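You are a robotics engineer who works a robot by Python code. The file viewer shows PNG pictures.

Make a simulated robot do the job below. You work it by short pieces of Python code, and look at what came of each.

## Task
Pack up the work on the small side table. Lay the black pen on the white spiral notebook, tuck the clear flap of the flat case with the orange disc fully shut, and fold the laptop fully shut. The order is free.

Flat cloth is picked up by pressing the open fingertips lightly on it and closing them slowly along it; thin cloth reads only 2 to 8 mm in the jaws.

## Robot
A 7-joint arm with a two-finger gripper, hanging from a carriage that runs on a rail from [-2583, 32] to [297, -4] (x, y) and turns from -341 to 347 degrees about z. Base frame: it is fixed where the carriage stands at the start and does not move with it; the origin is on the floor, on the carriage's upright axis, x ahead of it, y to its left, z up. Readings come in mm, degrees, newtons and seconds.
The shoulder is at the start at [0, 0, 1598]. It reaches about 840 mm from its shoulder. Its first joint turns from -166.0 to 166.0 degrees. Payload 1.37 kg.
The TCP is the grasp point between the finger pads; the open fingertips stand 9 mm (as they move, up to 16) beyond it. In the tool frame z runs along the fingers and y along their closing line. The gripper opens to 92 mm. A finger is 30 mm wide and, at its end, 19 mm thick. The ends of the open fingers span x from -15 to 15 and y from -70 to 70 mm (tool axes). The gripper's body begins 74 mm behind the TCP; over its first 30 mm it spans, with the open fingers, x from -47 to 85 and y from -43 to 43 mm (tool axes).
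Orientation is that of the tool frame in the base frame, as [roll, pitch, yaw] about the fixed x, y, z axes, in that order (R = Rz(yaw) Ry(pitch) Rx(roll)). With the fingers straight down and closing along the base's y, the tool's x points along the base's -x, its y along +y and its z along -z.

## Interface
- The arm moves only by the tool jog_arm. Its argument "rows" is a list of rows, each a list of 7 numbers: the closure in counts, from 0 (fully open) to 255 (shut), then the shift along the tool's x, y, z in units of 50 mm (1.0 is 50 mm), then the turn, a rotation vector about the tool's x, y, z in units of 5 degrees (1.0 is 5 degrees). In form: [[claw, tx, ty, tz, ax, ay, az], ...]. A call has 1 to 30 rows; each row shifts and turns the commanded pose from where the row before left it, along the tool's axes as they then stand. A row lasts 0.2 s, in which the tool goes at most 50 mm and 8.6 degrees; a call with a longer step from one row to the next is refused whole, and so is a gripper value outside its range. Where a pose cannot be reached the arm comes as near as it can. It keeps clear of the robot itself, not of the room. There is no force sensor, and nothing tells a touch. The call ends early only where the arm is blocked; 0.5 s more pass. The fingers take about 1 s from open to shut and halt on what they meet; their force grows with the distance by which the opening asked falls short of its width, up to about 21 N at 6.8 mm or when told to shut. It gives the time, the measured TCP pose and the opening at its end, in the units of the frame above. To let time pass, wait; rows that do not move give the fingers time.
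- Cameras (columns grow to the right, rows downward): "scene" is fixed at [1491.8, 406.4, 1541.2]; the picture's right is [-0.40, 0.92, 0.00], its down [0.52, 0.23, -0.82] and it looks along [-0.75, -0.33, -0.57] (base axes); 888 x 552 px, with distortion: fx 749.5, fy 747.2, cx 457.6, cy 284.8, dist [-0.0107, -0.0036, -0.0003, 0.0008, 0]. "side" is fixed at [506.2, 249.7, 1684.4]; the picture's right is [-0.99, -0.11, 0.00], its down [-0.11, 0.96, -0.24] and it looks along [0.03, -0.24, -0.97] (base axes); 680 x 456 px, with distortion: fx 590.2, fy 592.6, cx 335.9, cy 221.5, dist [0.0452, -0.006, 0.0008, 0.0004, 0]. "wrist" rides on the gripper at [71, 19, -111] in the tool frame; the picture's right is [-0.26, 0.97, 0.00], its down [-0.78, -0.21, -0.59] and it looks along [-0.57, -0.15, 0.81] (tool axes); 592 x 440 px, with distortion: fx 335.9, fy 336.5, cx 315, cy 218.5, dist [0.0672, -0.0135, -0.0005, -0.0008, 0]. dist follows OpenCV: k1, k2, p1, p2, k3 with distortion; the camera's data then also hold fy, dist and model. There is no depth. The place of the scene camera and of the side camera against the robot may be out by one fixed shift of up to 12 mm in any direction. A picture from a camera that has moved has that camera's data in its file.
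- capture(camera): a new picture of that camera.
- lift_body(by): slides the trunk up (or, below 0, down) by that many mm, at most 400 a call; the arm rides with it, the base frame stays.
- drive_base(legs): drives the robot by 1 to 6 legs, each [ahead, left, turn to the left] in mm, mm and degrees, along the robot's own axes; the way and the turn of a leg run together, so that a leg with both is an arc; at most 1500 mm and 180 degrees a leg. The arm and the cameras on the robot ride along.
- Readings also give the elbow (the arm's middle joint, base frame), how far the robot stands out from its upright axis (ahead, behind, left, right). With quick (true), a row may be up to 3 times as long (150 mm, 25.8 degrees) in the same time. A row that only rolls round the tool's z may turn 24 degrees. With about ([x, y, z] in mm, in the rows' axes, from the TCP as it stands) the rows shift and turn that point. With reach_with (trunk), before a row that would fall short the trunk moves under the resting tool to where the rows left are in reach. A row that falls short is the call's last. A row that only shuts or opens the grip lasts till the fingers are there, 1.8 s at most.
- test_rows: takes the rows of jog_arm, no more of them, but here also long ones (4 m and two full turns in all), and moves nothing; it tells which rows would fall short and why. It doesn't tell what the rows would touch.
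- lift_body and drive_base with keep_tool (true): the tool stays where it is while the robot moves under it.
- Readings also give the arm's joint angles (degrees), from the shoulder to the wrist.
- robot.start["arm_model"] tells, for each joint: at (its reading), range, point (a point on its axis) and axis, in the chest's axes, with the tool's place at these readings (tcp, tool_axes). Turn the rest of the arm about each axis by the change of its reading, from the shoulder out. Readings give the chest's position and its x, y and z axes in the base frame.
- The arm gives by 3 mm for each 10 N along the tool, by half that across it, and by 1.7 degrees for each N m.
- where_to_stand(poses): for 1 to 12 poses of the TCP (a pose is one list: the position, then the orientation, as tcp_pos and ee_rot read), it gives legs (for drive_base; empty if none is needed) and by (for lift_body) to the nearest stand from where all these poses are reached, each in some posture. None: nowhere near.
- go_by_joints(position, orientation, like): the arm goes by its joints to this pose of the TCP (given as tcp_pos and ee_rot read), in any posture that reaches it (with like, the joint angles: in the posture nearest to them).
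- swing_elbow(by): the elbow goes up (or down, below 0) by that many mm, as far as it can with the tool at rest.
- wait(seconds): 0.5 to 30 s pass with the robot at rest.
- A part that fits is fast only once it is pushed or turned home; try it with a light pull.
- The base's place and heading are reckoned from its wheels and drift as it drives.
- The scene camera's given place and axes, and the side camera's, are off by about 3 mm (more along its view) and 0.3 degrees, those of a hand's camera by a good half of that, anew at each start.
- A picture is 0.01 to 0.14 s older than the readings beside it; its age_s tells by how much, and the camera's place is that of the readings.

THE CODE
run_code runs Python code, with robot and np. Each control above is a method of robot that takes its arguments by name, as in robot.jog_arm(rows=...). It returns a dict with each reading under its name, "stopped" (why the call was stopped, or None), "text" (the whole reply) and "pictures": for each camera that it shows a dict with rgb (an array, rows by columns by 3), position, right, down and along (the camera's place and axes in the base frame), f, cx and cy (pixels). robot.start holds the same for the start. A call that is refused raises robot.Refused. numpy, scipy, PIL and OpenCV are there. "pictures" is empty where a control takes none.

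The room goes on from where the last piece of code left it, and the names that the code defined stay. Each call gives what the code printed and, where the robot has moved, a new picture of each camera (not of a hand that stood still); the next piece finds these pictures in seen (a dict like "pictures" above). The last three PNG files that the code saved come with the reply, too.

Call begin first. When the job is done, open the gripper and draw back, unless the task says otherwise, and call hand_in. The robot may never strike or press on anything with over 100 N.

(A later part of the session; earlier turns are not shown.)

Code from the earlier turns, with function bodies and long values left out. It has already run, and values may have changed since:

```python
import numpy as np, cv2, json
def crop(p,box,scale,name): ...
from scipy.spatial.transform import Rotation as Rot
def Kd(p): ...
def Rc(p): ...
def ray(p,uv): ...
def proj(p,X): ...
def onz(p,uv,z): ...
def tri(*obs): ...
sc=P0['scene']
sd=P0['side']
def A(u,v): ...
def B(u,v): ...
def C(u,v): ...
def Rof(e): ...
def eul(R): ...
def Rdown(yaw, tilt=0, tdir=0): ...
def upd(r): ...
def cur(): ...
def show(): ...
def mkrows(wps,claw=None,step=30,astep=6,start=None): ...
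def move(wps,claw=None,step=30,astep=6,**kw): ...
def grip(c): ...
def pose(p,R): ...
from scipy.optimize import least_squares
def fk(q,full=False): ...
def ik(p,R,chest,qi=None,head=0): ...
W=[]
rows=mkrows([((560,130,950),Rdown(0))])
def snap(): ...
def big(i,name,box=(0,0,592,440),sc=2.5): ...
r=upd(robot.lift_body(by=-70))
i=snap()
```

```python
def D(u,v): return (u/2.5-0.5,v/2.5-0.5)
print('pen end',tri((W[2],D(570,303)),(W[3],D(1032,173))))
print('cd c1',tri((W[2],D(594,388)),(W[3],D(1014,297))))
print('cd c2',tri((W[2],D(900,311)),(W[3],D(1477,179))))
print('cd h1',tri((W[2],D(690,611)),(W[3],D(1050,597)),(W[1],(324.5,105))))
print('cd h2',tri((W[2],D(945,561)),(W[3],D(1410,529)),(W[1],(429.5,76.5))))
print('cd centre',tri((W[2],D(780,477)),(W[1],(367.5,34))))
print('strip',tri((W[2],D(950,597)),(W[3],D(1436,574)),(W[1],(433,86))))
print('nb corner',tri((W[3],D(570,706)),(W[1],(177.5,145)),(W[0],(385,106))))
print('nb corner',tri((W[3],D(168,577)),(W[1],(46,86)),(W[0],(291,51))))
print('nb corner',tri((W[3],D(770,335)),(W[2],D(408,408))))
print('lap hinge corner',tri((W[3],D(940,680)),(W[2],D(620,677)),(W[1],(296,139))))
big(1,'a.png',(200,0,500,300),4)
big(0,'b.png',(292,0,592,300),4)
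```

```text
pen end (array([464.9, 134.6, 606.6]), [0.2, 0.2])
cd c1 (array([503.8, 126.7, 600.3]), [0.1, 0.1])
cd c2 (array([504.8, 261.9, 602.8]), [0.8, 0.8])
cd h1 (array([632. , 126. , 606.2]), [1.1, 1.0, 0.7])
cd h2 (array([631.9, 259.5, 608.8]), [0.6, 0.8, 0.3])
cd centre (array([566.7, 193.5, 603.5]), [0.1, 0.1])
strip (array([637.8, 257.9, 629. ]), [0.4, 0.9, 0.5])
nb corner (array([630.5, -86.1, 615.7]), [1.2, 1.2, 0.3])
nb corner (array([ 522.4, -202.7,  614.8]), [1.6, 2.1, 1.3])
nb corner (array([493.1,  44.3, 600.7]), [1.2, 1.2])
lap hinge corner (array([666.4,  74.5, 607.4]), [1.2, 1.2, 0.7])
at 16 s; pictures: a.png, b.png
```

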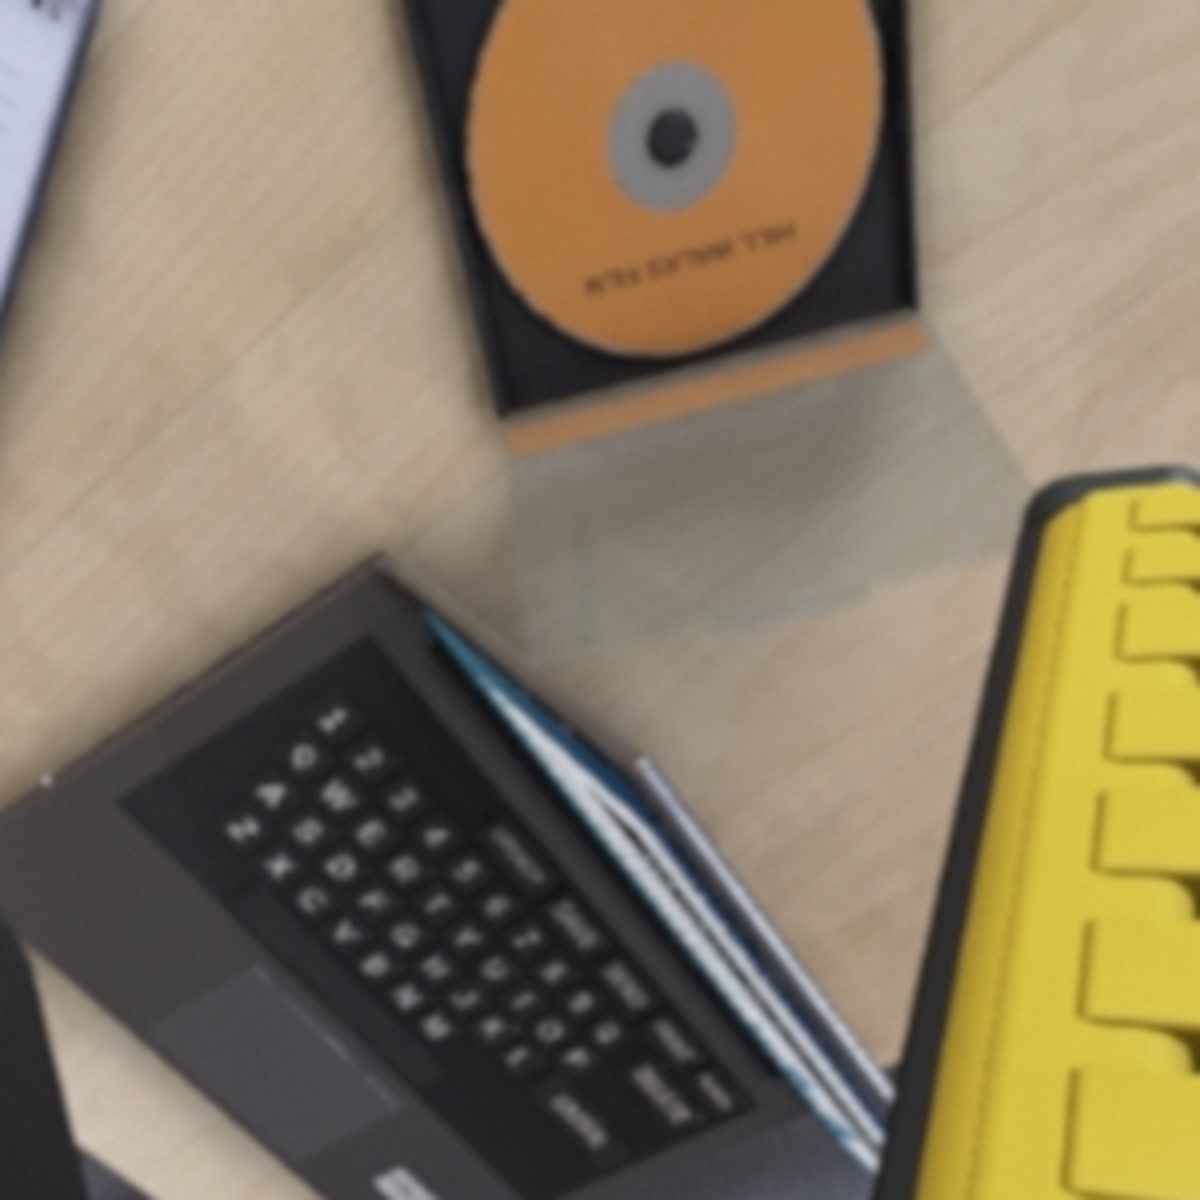

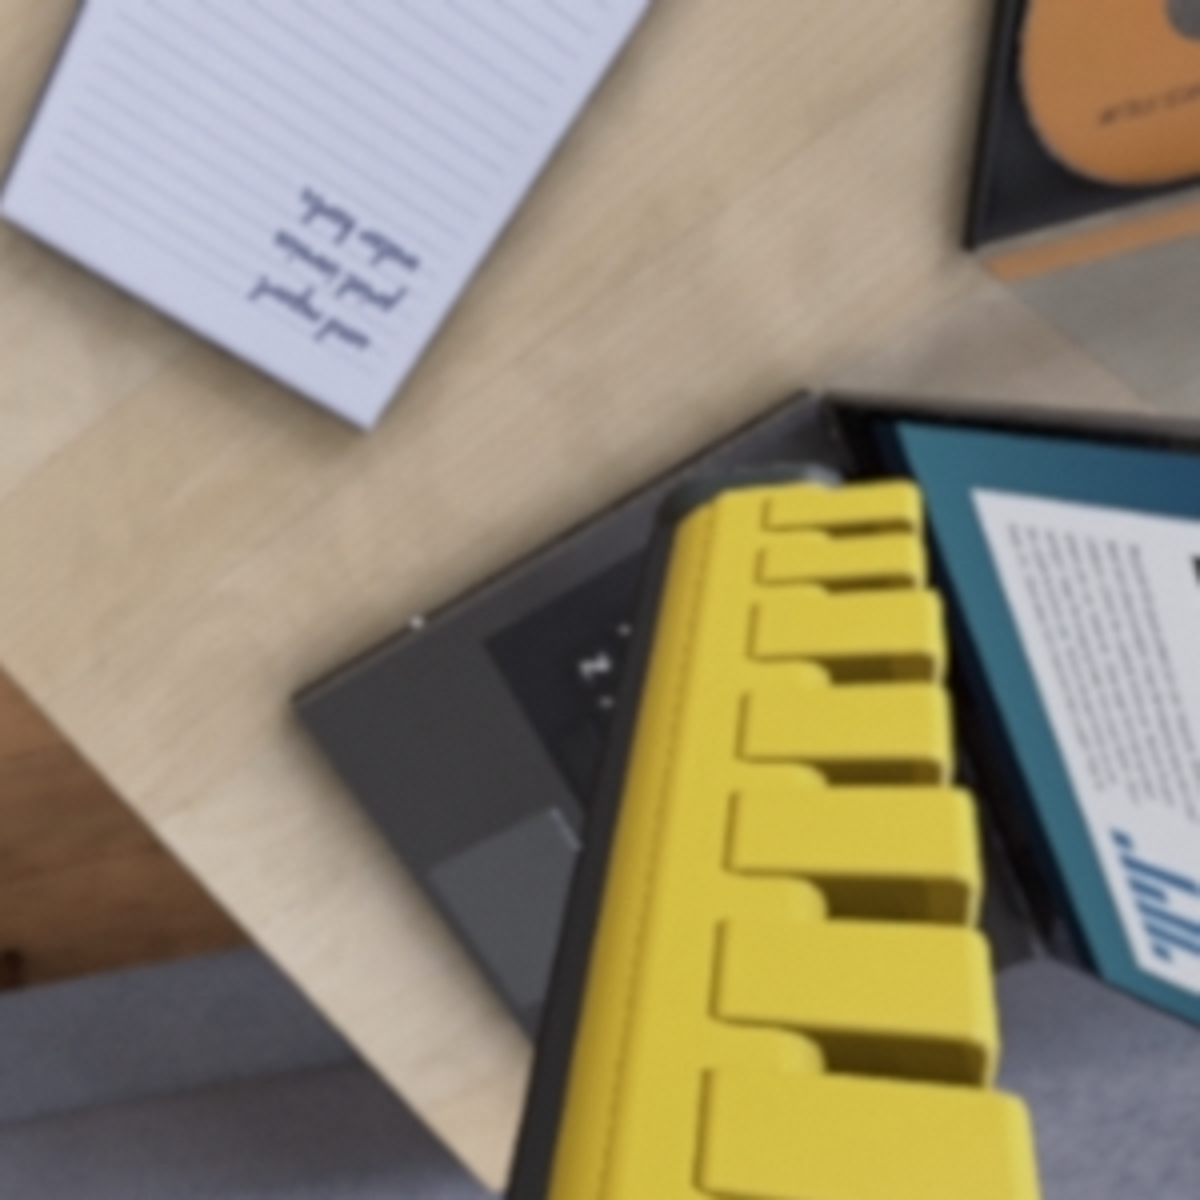

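```python
def E(u,v): return (200+u/4-.5,v/4-.5)
def F(u,v): return (292+u/4-.5,v/4-.5)
OBS={
'tc1':[('sc',(319.5,321.5)),('sd',(371,66)),(0,(194,60))],
'tc2':[('sc',B(908,107)),('sd',(478,367.5))],
'pentip':[('sc',B(902,474)),('sd',A(752,711)),(2,D(907,234))],
'penend':[('sc',B(547,358)),('sd',A(818,325)),(2,D(568,303)),(3,D(1030,173))],
'cdc':[('sc',B(618,585)),('sd',A(518,459)),(2,D(780,477)),(1,E(671,137))],
'cd1':[('sc',B(497,418)),('sd',A(716,293)),(2,D(594,388)),(3,D(1014,297))],
'cd2':[('sc',B(858,522)),('sd',A(670,675)),(2,D(900,311)),(3,D(1477,179))],
'cdh1':[('sd',A(368,250)),(2,D(690,611)),(3,D(1050,597)),(1,E(502,418)),(0,F(968,250))],
'cdh2':[('sd',A(308,628)),(2,D(945,561)),(3,D(1410,529)),(1,E(917,307))],
'flap1':[('sd',A(262,188)),(1,E(528,665))],
'flap2':[('sd',A(185,617)),(2,D(1005,812))],
'ltop1':[('sc',B(464,180)),('sd',C(882,652)),(1,E(643,760))],
'ltop2':[('sc',(540,517)),('sd',C(72,853))],
'lfront':[('sc',(344.5,426)),('sd',C(821,166)),(0,F(294,710))],
'led':[('sd',C(847,272)),(0,F(418,622)),(1,E(47,779)),(3,D(657,817))],
'kb1':[('sd',C(862,530)),(1,E(370,633)),(3,D(925,733)),('sc',B(130,692))],
'kb2':[('sd',C(817,309)),(1,E(118,803)),(3,D(712,832)),(0,F(485,640))],
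'kb3':[('sd',C(299,666)),(1,E(755,1110))],
'nb1':[('sc',(401,394)),('sd',(288.5,177)),(3,D(570,706)),(1,(177.5,145)),(0,F(370,430))],
'nb2':[('sc',(374,341)),('sd',(351,128)),(3,D(168,577)),(1,(46,86)),(0,(291,51))],
}
def adj(p,dt,dr,local=False):
    q=dict(p);R=Rc(p)
    if local:
        q['position']=p['position']+R.T@dt; R2=(R.T@Rot.from_rotvec(np.radians(dr)).as_matrix()).T
    else:
        q['position']=p['position']+dt; R2=(Rot.from_rotvec(np.radians(dr)).as_matrix()@R.T).T
    q['right'],q['down'],q['along']=R2;return q
def BA(OBS):
    names=list(OBS);wi=sorted({c for o in OBS.values() for c,_ in o if not isinstance(c,str)})
    base={'sc':sc,'sd':sd,**{i:W[i] for i in wi}}
    X0=np.array([tri(*[(base[c],uv) for c,uv in OBS[n]])[0] for n in names])
    sig=np.r_[[7]*3,[3]*3,[.25]*3,[3]*3,[.25]*3,[1.5]*3,[.15]*3,([1.]*3+[.15]*3)*len(wi)]
    def cams(x):
        c={'sc':adj(sc,x[:3]+x[3:6],x[6:9]),'sd':adj(sd,x[:3]+x[9:12],x[12:15])}
        for k,i in enumerate(wi): c[i]=adj(adj(W[i],x[15:18],x[18:21],True),x[21+6*k:24+6*k],x[24+6*k:27+6*k])
        return c
    n=len(sig)
    def f(x):
        c=cams(x);X=x[n:].reshape(-1,3);res=[x[:n]/sig]
        for cn in c:
            idx=[(j,uv) for j,nm in enumerate(names) for cc,uv in OBS[nm] if cc==cn]
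            if idx: res.append(((proj(c[cn],X[[j for j,_ in idx]])-np.array([uv for _,uv in idx]))/0.6).ravel())
        return np.concatenate(res)
    r=least_squares(f,np.r_[np.zeros(n),X0.ravel()],loss='soft_l1',f_scale=1.5)
    X=dict(zip(names,r.x[n:].reshape(-1,3)));c=cams(r.x)
    for nm in names: print(nm,X[nm],[round(float(np.linalg.norm(proj(c[cc],X[nm])[0]-uv)),1) for cc,uv in OBS[nm]])
    print(np.round(r.x[:21],2).tolist())
    return X,c,r.x
X,CAM,xb=BA(OBS)
```

```text
tc1 [ 499.4 -342.2  601.9] [0.1, 0.4, 0.2]
tc2 [250.2 218.8 598.2] [0.1, 0.1]
pentip [473.8 269.7 607.2] [0.2, 0.2, 0.1]
penend [464.3 134.4 608.1] [0.5, 0.3, 0.4, 0.4]
cdc [565.9 193.4 605.7] [0.1, 0.3, 0.1, 0.1]
cd1 [501.9 127.2 604.6] [0.6, 0.5, 0.8, 0.4]
cd2 [503.8 261.1 605.5] [0.6, 0.2, 0.7, 0.6]
cdh1 [630.2 126.6 607.9] [0.3, 0.2, 0.5, 0.1, 0.6]
cdh2 [631.2 259.4 609.8] [0.6, 0.2, 0.2, 0.3]
flap1 [650.4 125.8 744.3] [0.2, 0.2]
flap2 [654.9 259.2 737.6] [0.4, 0.3]
ltop1 [636.4 149.7 824.3] [0.1, 0.2, 0.2]
ltop2 [946.8 266.1 823.4] [0.2, 0.2]
lfront [ 743.6 -135.8  615.6] [0.4, 0.8, 0.4]
led [719.1 -78.  610.9] [0.4, 0.1, 0.4, 0.2]
kb1 [688.5  63.1 616.7] [0.3, 0.1, 0.4, 0.5]
kb2 [731.8 -52.8 616.5] [0.5, 0.4, 0.3, 0.3]
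kb3 [964.7 164.6 615.6] [0.6, 0.6]
nb1 [632.1 -87.  612.3] [0.5, 0.9, 0.1, 0.3, 0.6]
nb2 [ 522.8 -201.9  613.8] [0.1, 0.9, 0.5, 0.6, 1.0]
[-4.42, -0.22, -2.65, -0.32, -1.3, -1.85, -0.26, -0.2, -0.06, -0.44, 1.25, 1.29, -0.07, 0.04, 0.15, 0.04, 0.22, 0.02, 0.04, 0.04, 0.05]
at 16 s; pictures: none, as the robot has not moved
```

```python
grip(255);show()
U=np.array([0.936,0.351,0]);U/=np.linalg.norm(U);Fv=np.array([U[1],-U[0],0]);Z=np.array([0,0,1.])
H0=np.array([665.7,72.0,618.])
fdir=np.degrees(np.arctan2(Fv[1],Fv[0]));print(fdir)
def lap_pose(th,tilt,u=125,r=195,t=4,side=0):
    R=Rdown(fdir,tilt,fdir)
    if side: R=Rot.from_rotvec(np.cross([0,0,-1.],U)*np.radians(side)).as_matrix()@R
    a=np.radians(th);c=H0+u*U+r*(np.cos(a)*Fv+np.sin(a)*Z)+t*(-np.sin(a)*Fv+np.cos(a)*Z)
    return c-R@np.array([-15,0,14.]),R
for zc in [1180,1140,1100]:
  q=None
  for th,tilt in [(122,30),(112,30),(90,30),(70,25),(50,20),(30,12),(10,5),(0,5)]:
    p,R=lap_pose(th,tilt);q,e=ik(p,R,(294,-5,zc),q);print(zc,th,p,q,round(e,1),fk(q,True)[2][3]+[294,-5,zc])
r=robot.capture(camera='scene');crop(r['pictures']['scene'],(460,190,600,330),6,'a.png')
```

```text
{'t': 16.9, 'tcp_pos': [459.7, 60.9, 766.3], 'ee_rot': [179.8, -0.3, -180.0], 'finger_gap': 0.4, 'joint angles': [-40.5, -42.6, 22.9, 111.2, 0.3, -91.5, 40.9], 'elbow': [197.6, -86.0, 1017.7], 'trunk travel left (down, up)': [-330.0, 330.0], 'robot x, y, heading': [294.1, -6.3, 0.3]}
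-69.44395478041653
1180 122 [738.2 234.5 785.9] [ -46.1   39.1    8.7   43.3  -27.6 -103.4  112. ] 0.0 [458.6 166.1 980.3]
1180 112 [748.8 206.5 801.9] [ -43.1   35.5   11.7   48.3  -28.7 -105.9  107. ] 0.0 [461.2 151.3 973.1]
1180 90 [774.3 138.4 817.6] [ -35.2   30.7   15.2   54.5  -30.3 -106.3   97.5] 0.0 [470.4 119.6 962.7]
1180 70 [798.   75.2 809. ] [ -25.9   28.9   16.3   57.   -25.6 -103.3   89.6] 0.0 [483.4  87.1 958.5]
1180 50 [819.   19.1 778. ] [-17.3  30.7  13.9  53.7 -20.1 -96.7  84.1] 0.0 [498.3  58.5 959.5]
1180 30 [835.2 -23.9 729.5] [ -9.1  37.7   7.8  44.1 -11.8 -87.2  78.9] 0.0 [522.1  31.7 972.4]
1180 10 [844.3 -48.1 668.4] [ -3.8  61.6 -12.6  18.5  -5.3 -65.3  75.3] 3.2 [ 571.2   13.2 1030.2]
1180 0 [845.5 -51.6 634.6] [ -3.5  58.4 -12.7  18.4  -5.6 -59.1  75.5] 15.6 [ 562.3   11.3 1014.6]
1140 122 [738.2 234.5 785.9] [ -46.1   38.4   12.2   47.2  -28.6 -109.3  108.7] 0.0 [460.1 167.3 945.7]
1140 112 [748.8 206.5 801.9] [ -43.    35.6   14.8   51.3  -29.7 -111.3  103.8] 0.0 [464.5 154.  940.9]
1140 90 [774.3 138.4 817.6] [ -35.2   31.5   18.    56.8  -31.3 -111.3   94.3] 0.0 [476.1 123.3 932.6]
1140 70 [798.   75.2 809. ] [ -25.9   29.7   19.2   59.2  -26.3 -108.6   86.9] 0.0 [489.9  90.1 928.5]
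1140 50 [819.   19.1 778. ] [ -17.3   30.8   17.1   56.8  -20.5 -102.6   81.8] 0.0 [503.   59.9 927.5]
1140 30 [835.2 -23.9 729.5] [ -9.1  35.8  12.   49.1 -11.8 -94.5  77.4] 0.0 [521.4  31.6 934.9]
1140 10 [844.3 -48.1 668.4] [ -3.7  47.8   1.1  33.4  -4.8 -80.9  73.9] 0.0 [549.5  11.6 959.3]
1140 0 [845.5 -51.6 634.6] [ -3.4  62.3 -12.6  18.5  -5.2 -66.2  74.8] 2.2 [573.   11.4 993.2]
1100 122 [738.2 234.5 785.9] [ -46.    39.    14.8   49.8  -29.7 -114.4  105.5] 0.0 [463.9 170.9 915.1]
1100 112 [748.8 206.5 801.9] [ -42.9   34.1   24.    47.9  -30.7 -115.   101.4] 0.0 [468.5 157.4 918.5]
1100 90 [774.3 138.4 817.6] [ -35.1   30.3   27.5   52.5  -32.2 -114.8   91.9] 0.0 [481.6 126.9 912.1]
1100 70 [798.   75.2 809. ] [ -25.9   28.5   28.7   54.9  -27.  -112.2   84.9] 0.0 [496.1  93.  908.3]
1100 50 [819.   19.1 778. ] [ -17.2   29.1   26.7   53.2  -20.9 -106.7   80.2] 0.0 [508.4  61.5 905.3]
1100 30 [835.2 -23.9 729.5] [ -9.1  33.1  21.8  47.3 -11.9 -99.6  76.3] 0.0 [523.7  31.9 908.3]
1100 10 [844.3 -48.1 668.4] [ -3.7  41.3  12.3  36.7  -4.8 -88.9  73.2] 0.0 [542.7  11.2 918.8]
1100 0 [845.5 -51.6 634.6] [ -3.4  46.3   5.9  30.4  -4.8 -81.1  73.5] 0.0 [550.8  10.  924.3]
at 17 s; pictures: scene, wrist, side, a.png
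```

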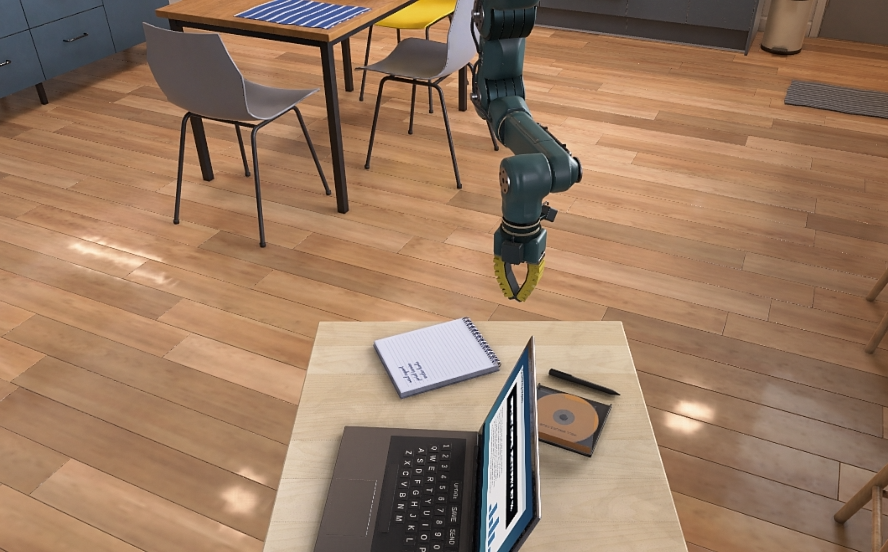

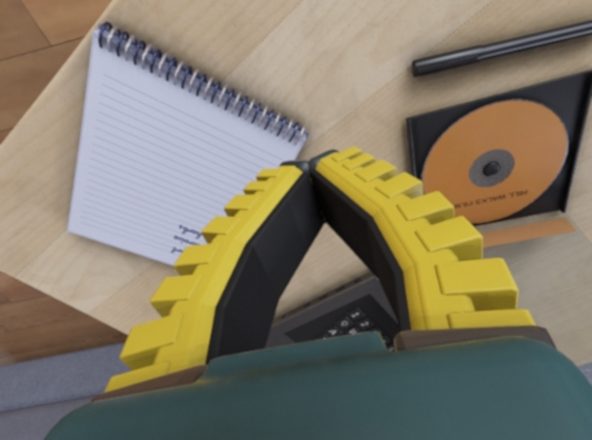

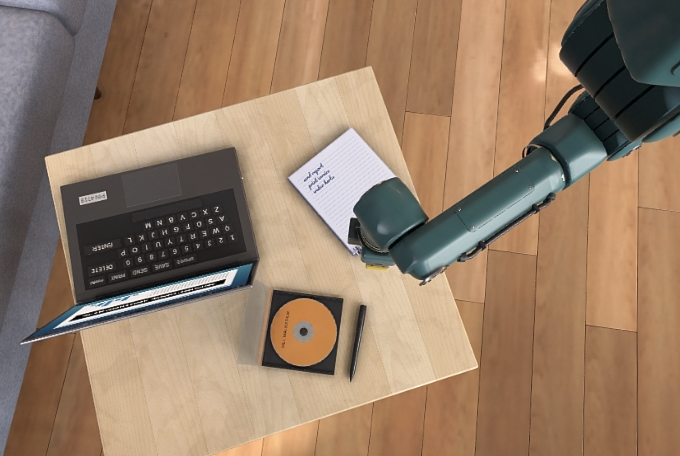

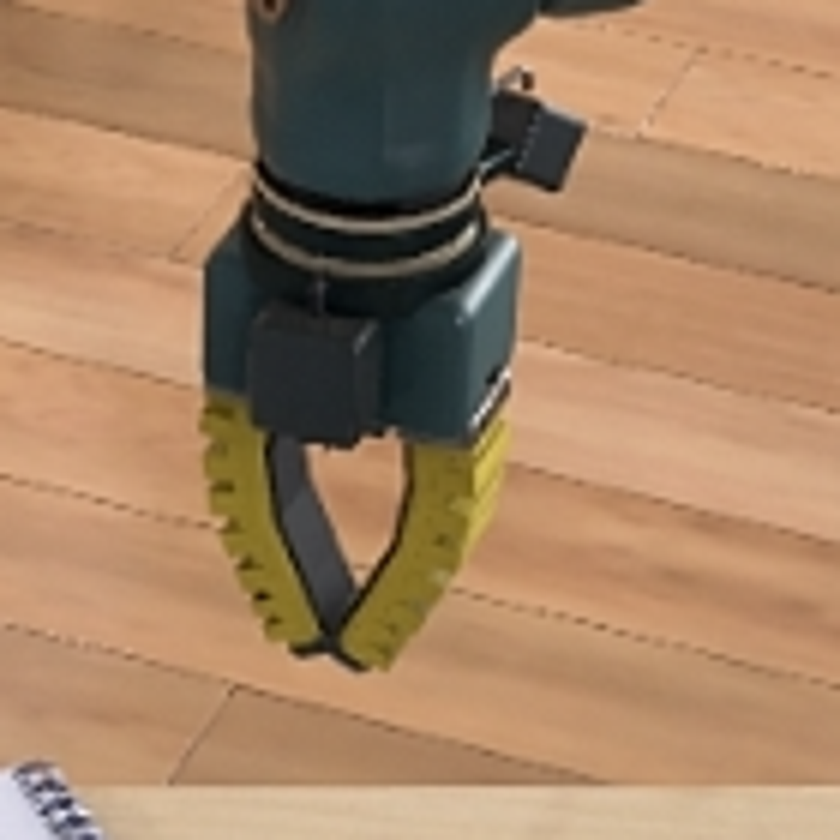

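```python
def totool(p,uv,x=15):
    o,v=ray(p,uv);t,R=cur();o=R.T@(o-t);v=R.T@v;return o+v*(x-o[0])/v[0]
i=snap();big(i,'a.png',(230,120,400,250),7)
t,R=cur();print(R.T@(W[i]['position']-t))
def G(u,v): return (460+u/6-.5,190+v/6-.5)
for uv in [G(292,655),G(330,650),G(368,672),G(388,662)]:
    o,v=ray(CAM['sc'],uv);o=R.T@(o-t);v=R.T@v;print('scene x=-15',o+v*(-15-o[0])/v[0])
grip(170);show();i2=snap();big(i2,'b.png',(200,100,440,280),5)
r=robot.capture(camera='scene');crop(r['pictures']['scene'],(460,190,600,330),6,'c.png')
```

```text
[  71.7   19.7 -111.3]
scene x=-15 [-15.   -8.6   9.5]
scene x=-15 [-15.    3.1   4.3]
scene x=-15 [-15.   15.1   8.9]
scene x=-15 [-15.   21.1   3.5]
{'t': 17.6, 'tcp_pos': [459.7, 60.9, 766.3], 'ee_rot': [179.8, -0.3, -180.0], 'finger_gap': 32.2, 'joint angles': [-40.5, -42.6, 22.9, 111.2, 0.3, -91.5, 40.9], 'elbow': [197.6, -86.0, 1017.7], 'trunk travel left (down, up)': [-330.0, 330.0], 'robot x, y, heading': [294.1, -6.3, 0.3]}
at 18 s; pictures: scene, wrist, side, a.png, b.png, c.png
```

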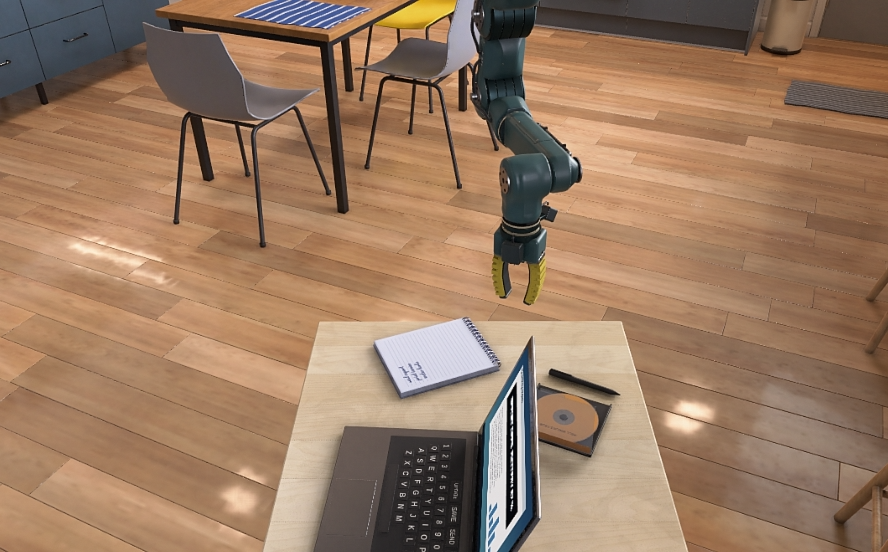

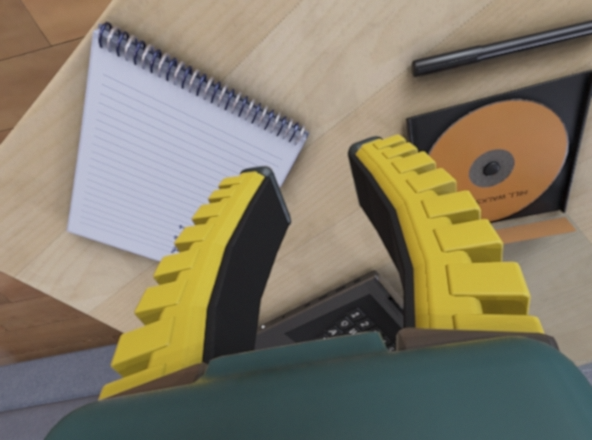

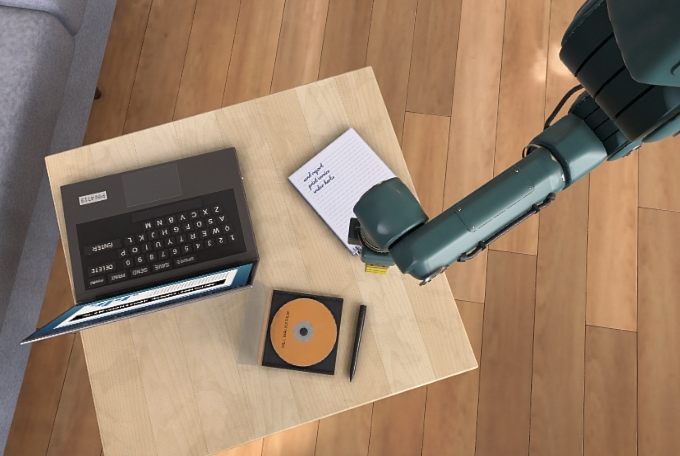

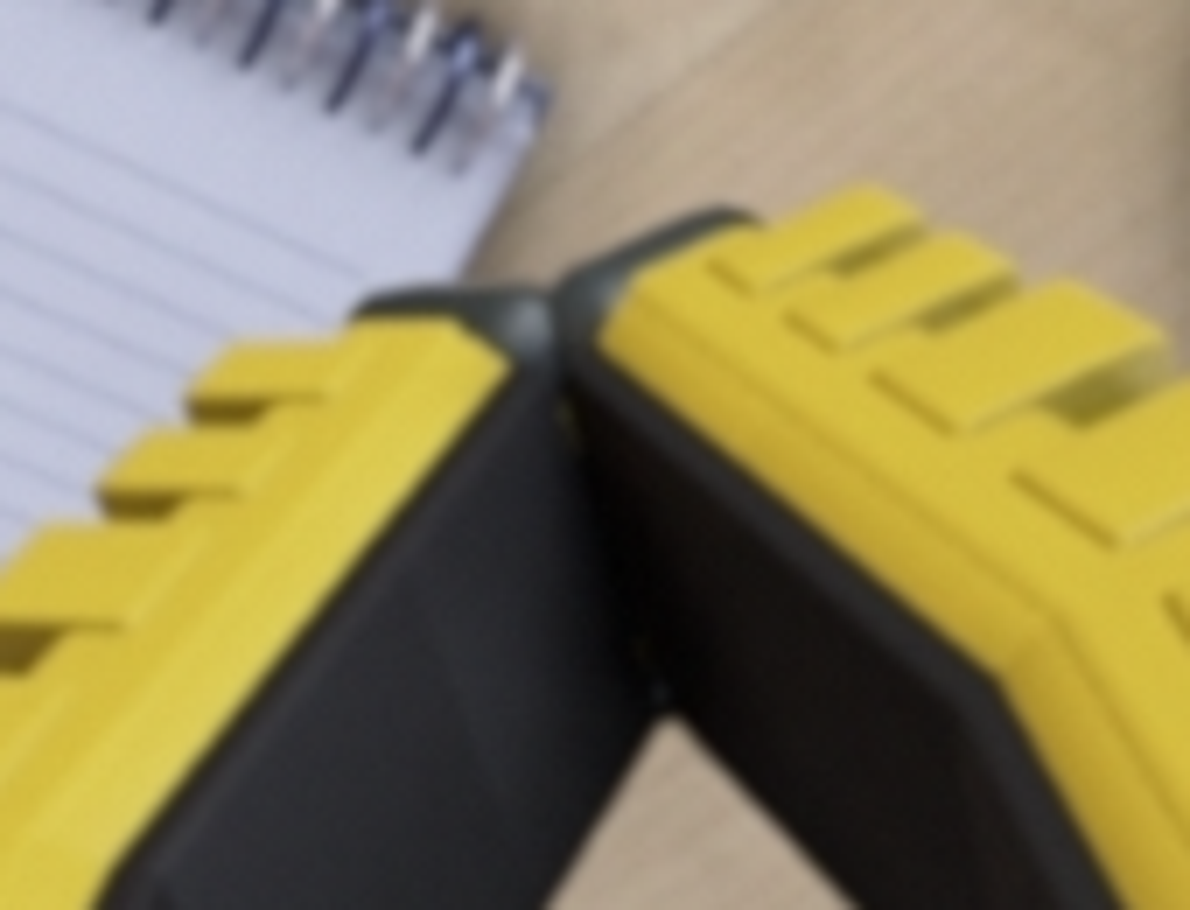

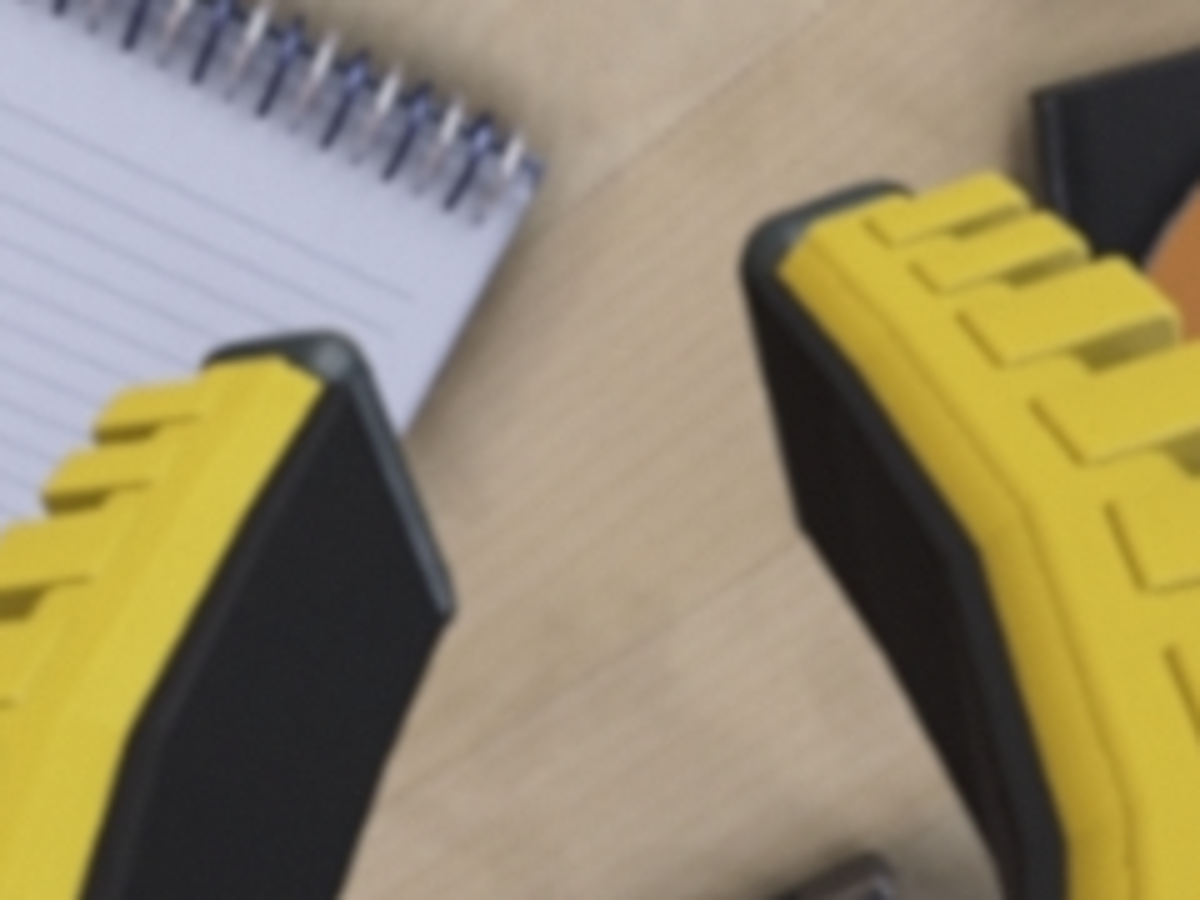

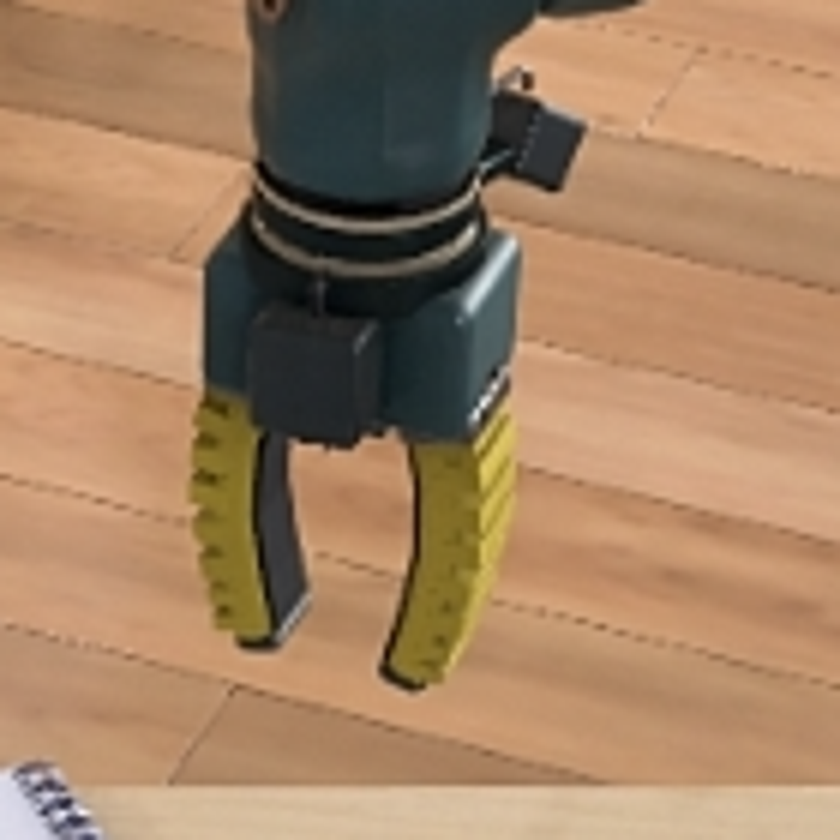

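```python
for nm,uv in [('L outer',(375,295)),('L inner',(540,292)),('meet',(555,330)),('R inner',(575,275)),('R outer',(725,207)),('Ryellow',(865,185))]:
    print('closed',nm,totool(W[i],(230+uv[0]/7-.5,120+uv[1]/7-.5),13))
for nm,uv in [('L outer',(215,350)),('L inner',(335,330)),('L in',(358,355)),('R in',(742,262)),('R inner',(760,225)),('R outer',(885,180)),('Ryellow',(990,172))]:
    print('32',nm,totool(W[i2],(200+uv[0]/5-.5,100+uv[1]/5-.5),13))
print(totool(W[i2],(200+457/5-.5,100+605/5-.5),-13),totool(W[i2],(200+800/5-.5,100+530/5-.5),-14))
for nm,uv in [('L outer',(365,510)),('L inner',(435,483)),('R inner',(1150,300)),('R outer',(1240,291))]:
    print('open',nm,totool(W[i2],D(*uv),13))
for uv in [G(240,645),G(272,650),G(381,672),G(418,690),G(440,680)]:
    o,v=ray(CAM['sc'],uv);o=R.T@(o-t);v=R.T@v;print('scene x=-14',o+v*(-14-o[0])/v[0])
```

```text
closed L outer [ 13.  -10.2  17. ]
closed L inner [13.   0.2 12. ]
closed meet [13.   1.2  6.8]
closed R inner [13.   2.3 13. ]
closed R outer [13.  11.4 16.9]
closed Ryellow [13.  19.6 15.1]
32 L outer [ 13.  -28.8  19.3]
32 L inner [ 13.  -17.5  17.3]
32 L in [ 13.  -14.8  11.6]
32 R in [13.  17.2 11. ]
32 R inner [13.  19.2 16.8]
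32 R outer [13.  29.7 19.2]
32 Ryellow [13.  37.4 15.7]
[-13.  -14.7  11. ] [-14.   16.8  12.2]
open L outer [ 13.  -70.7   9.2]
open L inner [ 13.  -59.2  13.1]
open R inner [13.  60.1 14.1]
open R outer [13.  70.8  9.4]
scene x=-14 [-14.  -25.3  11.2]
scene x=-14 [-14.  -15.2  10.2]
scene x=-14 [-14.   18.8   8.5]
scene x=-14 [-14.   30.3  11.7]
scene x=-14 [-14.   36.8   6.2]
at 18 s; pictures: none, as the robot has not moved
```

```python
grip(255)
p1,R1=lap_pose(126,30)
wps=[((500,150,880),Rdown(-30)),((p1[0],p1[1],885),R1)]
rows=mkrows(wps);print(len(rows),robot.test_rows(rows=rows)['text'])
move(wps);show();print(p1,eul(R1));i=snap()
```

```text
15 every row is in reach
{'t': 21.8, 'tcp_pos': [732.4, 244.0, 888.4], 'ee_rot': [-179.9, 30.1, 110.5], 'finger_gap': 0.0, 'joint angles': [-46.8, 38.6, 11.9, 36.5, -27.1, -100.4, 114.8], 'elbow': [458.8, 171.7, 1104.4], 'trunk travel left (down, up)': [-330.0, 330.0], 'robot x, y, heading': [294.1, -6.3, 0.3]}
[734.3 245.  778. ] [180.   30.  110.6]
at 22 s; pictures: scene, wrist, side
```

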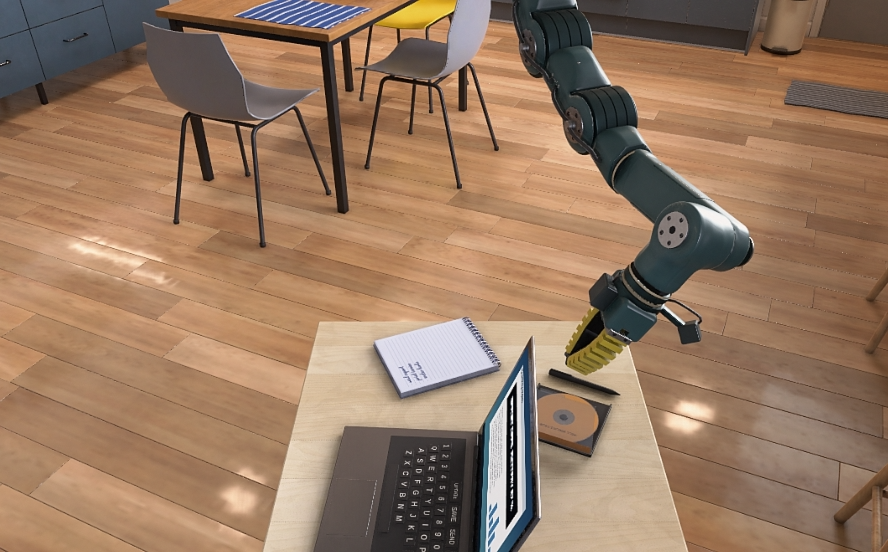

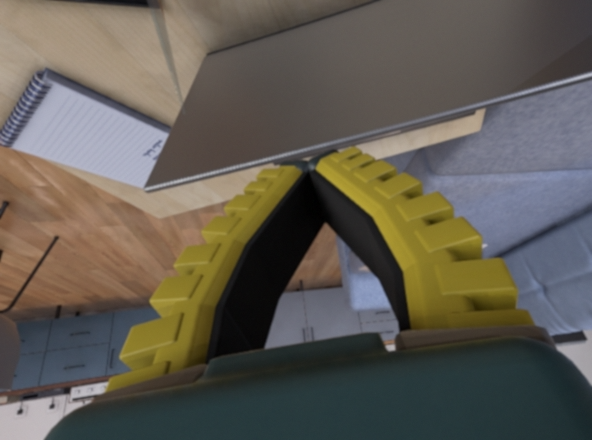

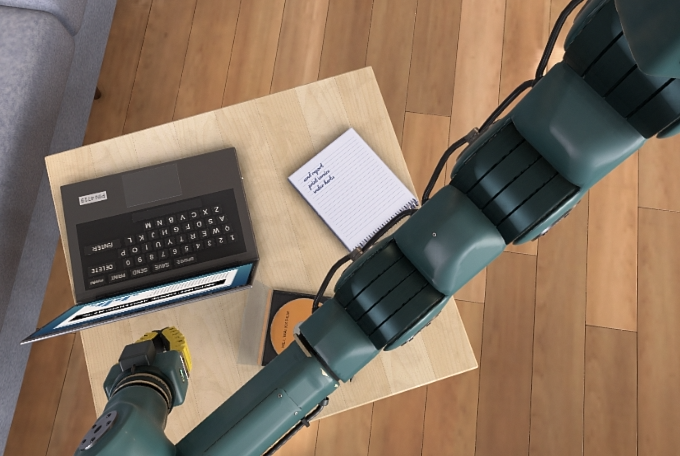

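```python
r=upd(robot.lift_body(by=-105));show()
r=upd(robot.lift_body(by=-45,keep_tool=True));show();print(r['chest position'])
def tilt_of(th): return float(np.interp(th,[0,10,30,50,70,90,130],[5,5,12,20,25,30,30]))
wps=[lap_pose(th,tilt_of(th)) for th in range(120,-1,-6)]
rows=mkrows(wps);print(len(rows),robot.test_rows(rows=rows)['text'])
```

```text
{'t': 23.6, 'tcp_pos': [732.9, 244.6, 785.0], 'ee_rot': [179.8, 29.9, 110.6], 'finger_gap': 0.0, 'joint angles': [-46.9, 38.4, 11.8, 37.0, -27.0, -100.2, 114.7], 'elbow': [457.6, 171.8, 1000.7], 'trunk travel left (down, up)': [-233.0, 427.0], 'robot x, y, heading': [294.2, -6.3, 0.3]}
{'t': 25.1, 'tcp_pos': [732.6, 244.6, 784.9], 'ee_rot': [179.9, 29.9, 110.6], 'finger_gap': 0.0, 'joint angles': [-46.8, 37.3, 14.9, 42.9, -27.9, -107.2, 111.0], 'elbow': [453.4, 174.1, 957.7], 'trunk travel left (down, up)': [-188.0, 472.0], 'robot x, y, heading': [294.2, -6.3, 0.3]}
[293.8, -4.4, 1151.9]
21 would fall short: row 21 (row 21: the arm is stretched; short by 10.0 mm and 0.0 degrees; the last pose is in reach with the trunk moved by -150.0 mm; with reach_with the robot looks for a place from which the rows are in reach)
at 25 s; pictures: scene, wrist, side
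```

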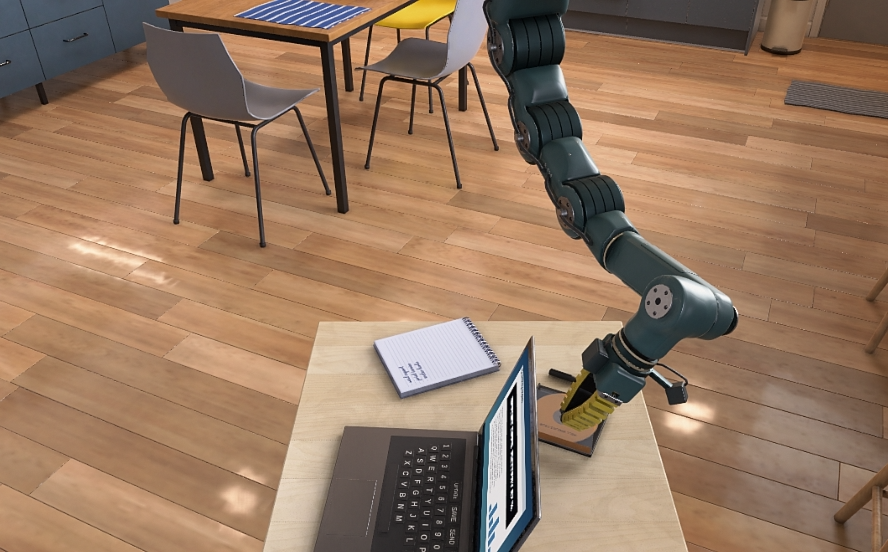

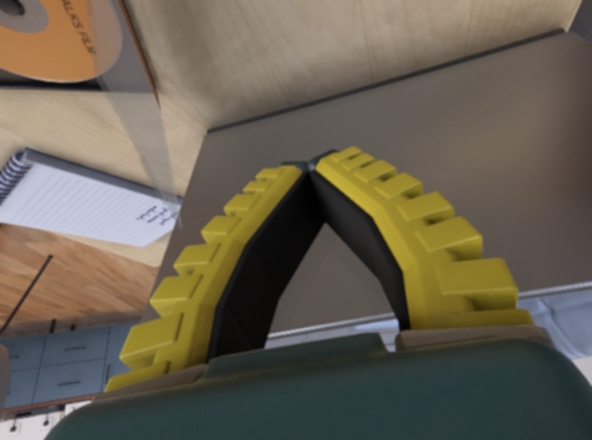

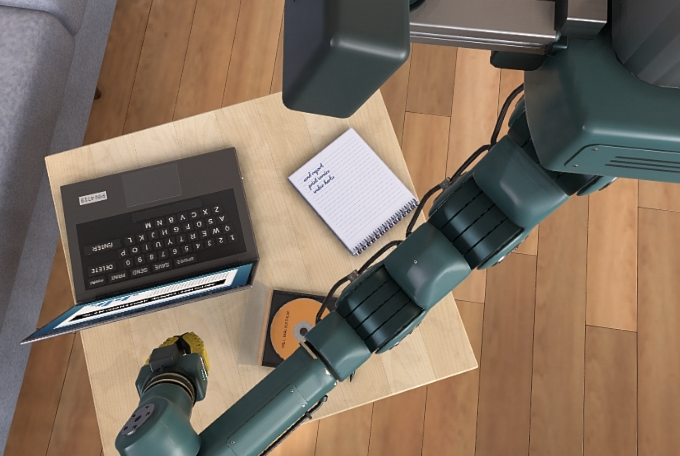

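```python
r=upd(robot.lift_body(by=-35,keep_tool=True));show();print(r['chest position'])
wps=[lap_pose(th,tilt_of(th)) for th in range(120,-1,-6)]
rows=mkrows(wps);print(len(rows),robot.test_rows(rows=rows)['text'])
wps=[lap_pose(th,tilt_of(th)) for th in np.arange(122,84,-2.5)]
move(wps);show();print(wps[-1][0])
```

```text
{'t': 26.3, 'tcp_pos': [732.7, 244.7, 785.3], 'ee_rot': [179.8, 29.9, 110.5], 'finger_gap': 0.0, 'joint angles': [-46.8, 37.5, 17.0, 46.0, -28.9, -111.9, 108.2], 'elbow': [459.1, 171.9, 929.1], 'trunk travel left (down, up)': [-153.0, 507.0], 'robot x, y, heading': [294.1, -6.3, 0.3]}
[293.9, -4.0, 1117.9]
21 every row is in reach
{'t': 29.9, 'tcp_pos': [781.2, 120.1, 818.9], 'ee_rot': [179.8, 29.0, 110.6], 'finger_gap': 0.0, 'joint angles': [-32.3, 30.0, 24.2, 55.5, -31.0, -112.8, 90.5], 'elbow': [481.9, 116.8, 919.5], 'trunk travel left (down, up)': [-153.0, 507.0], 'robot x, y, heading': [294.2, -6.3, 0.3]}
[780.9 120.7 817.6]
at 30 s; pictures: scene, wrist, side
```

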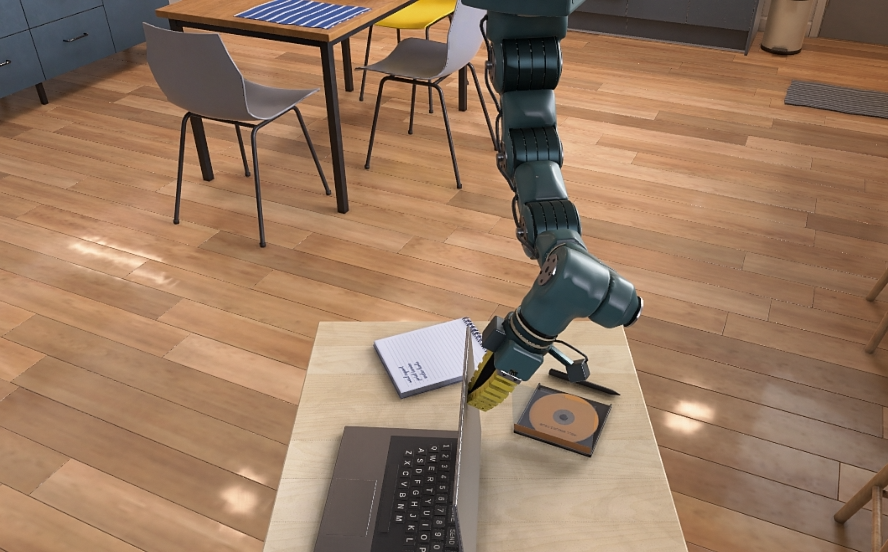

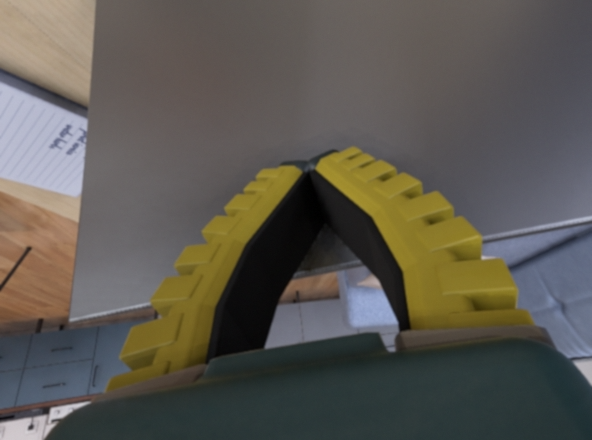

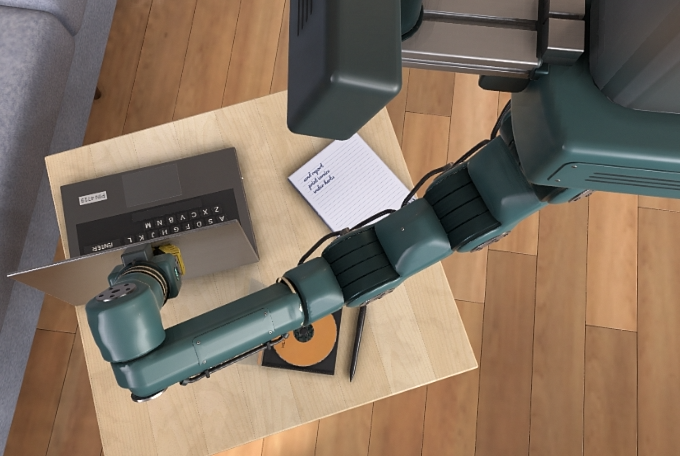

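```python
wps=[lap_pose(th,tilt_of(th)) for th in np.arange(81,11,-3)]
move(wps);show();print(wps[-1][0])
r=robot.capture(camera='scene');crop(r['pictures']['scene'],(290,380,530,552),5,'c.png')
```

```text
{'t': 35.1, 'tcp_pos': [843.6, -46.0, 673.4], 'ee_rot': [-179.9, 5.6, 110.5], 'finger_gap': 0.0, 'joint angles': [-3.8, 42.4, 9.6, 36.3, -5.4, -86.7, 73.7], 'elbow': [543.9, 11.2, 932.8], 'trunk travel left (down, up)': [-153.0, 507.0], 'robot x, y, heading': [294.2, -6.3, 0.3]}
[843.7 -46.6 674.9]
at 35 s; pictures: scene, wrist, side, c.png
```

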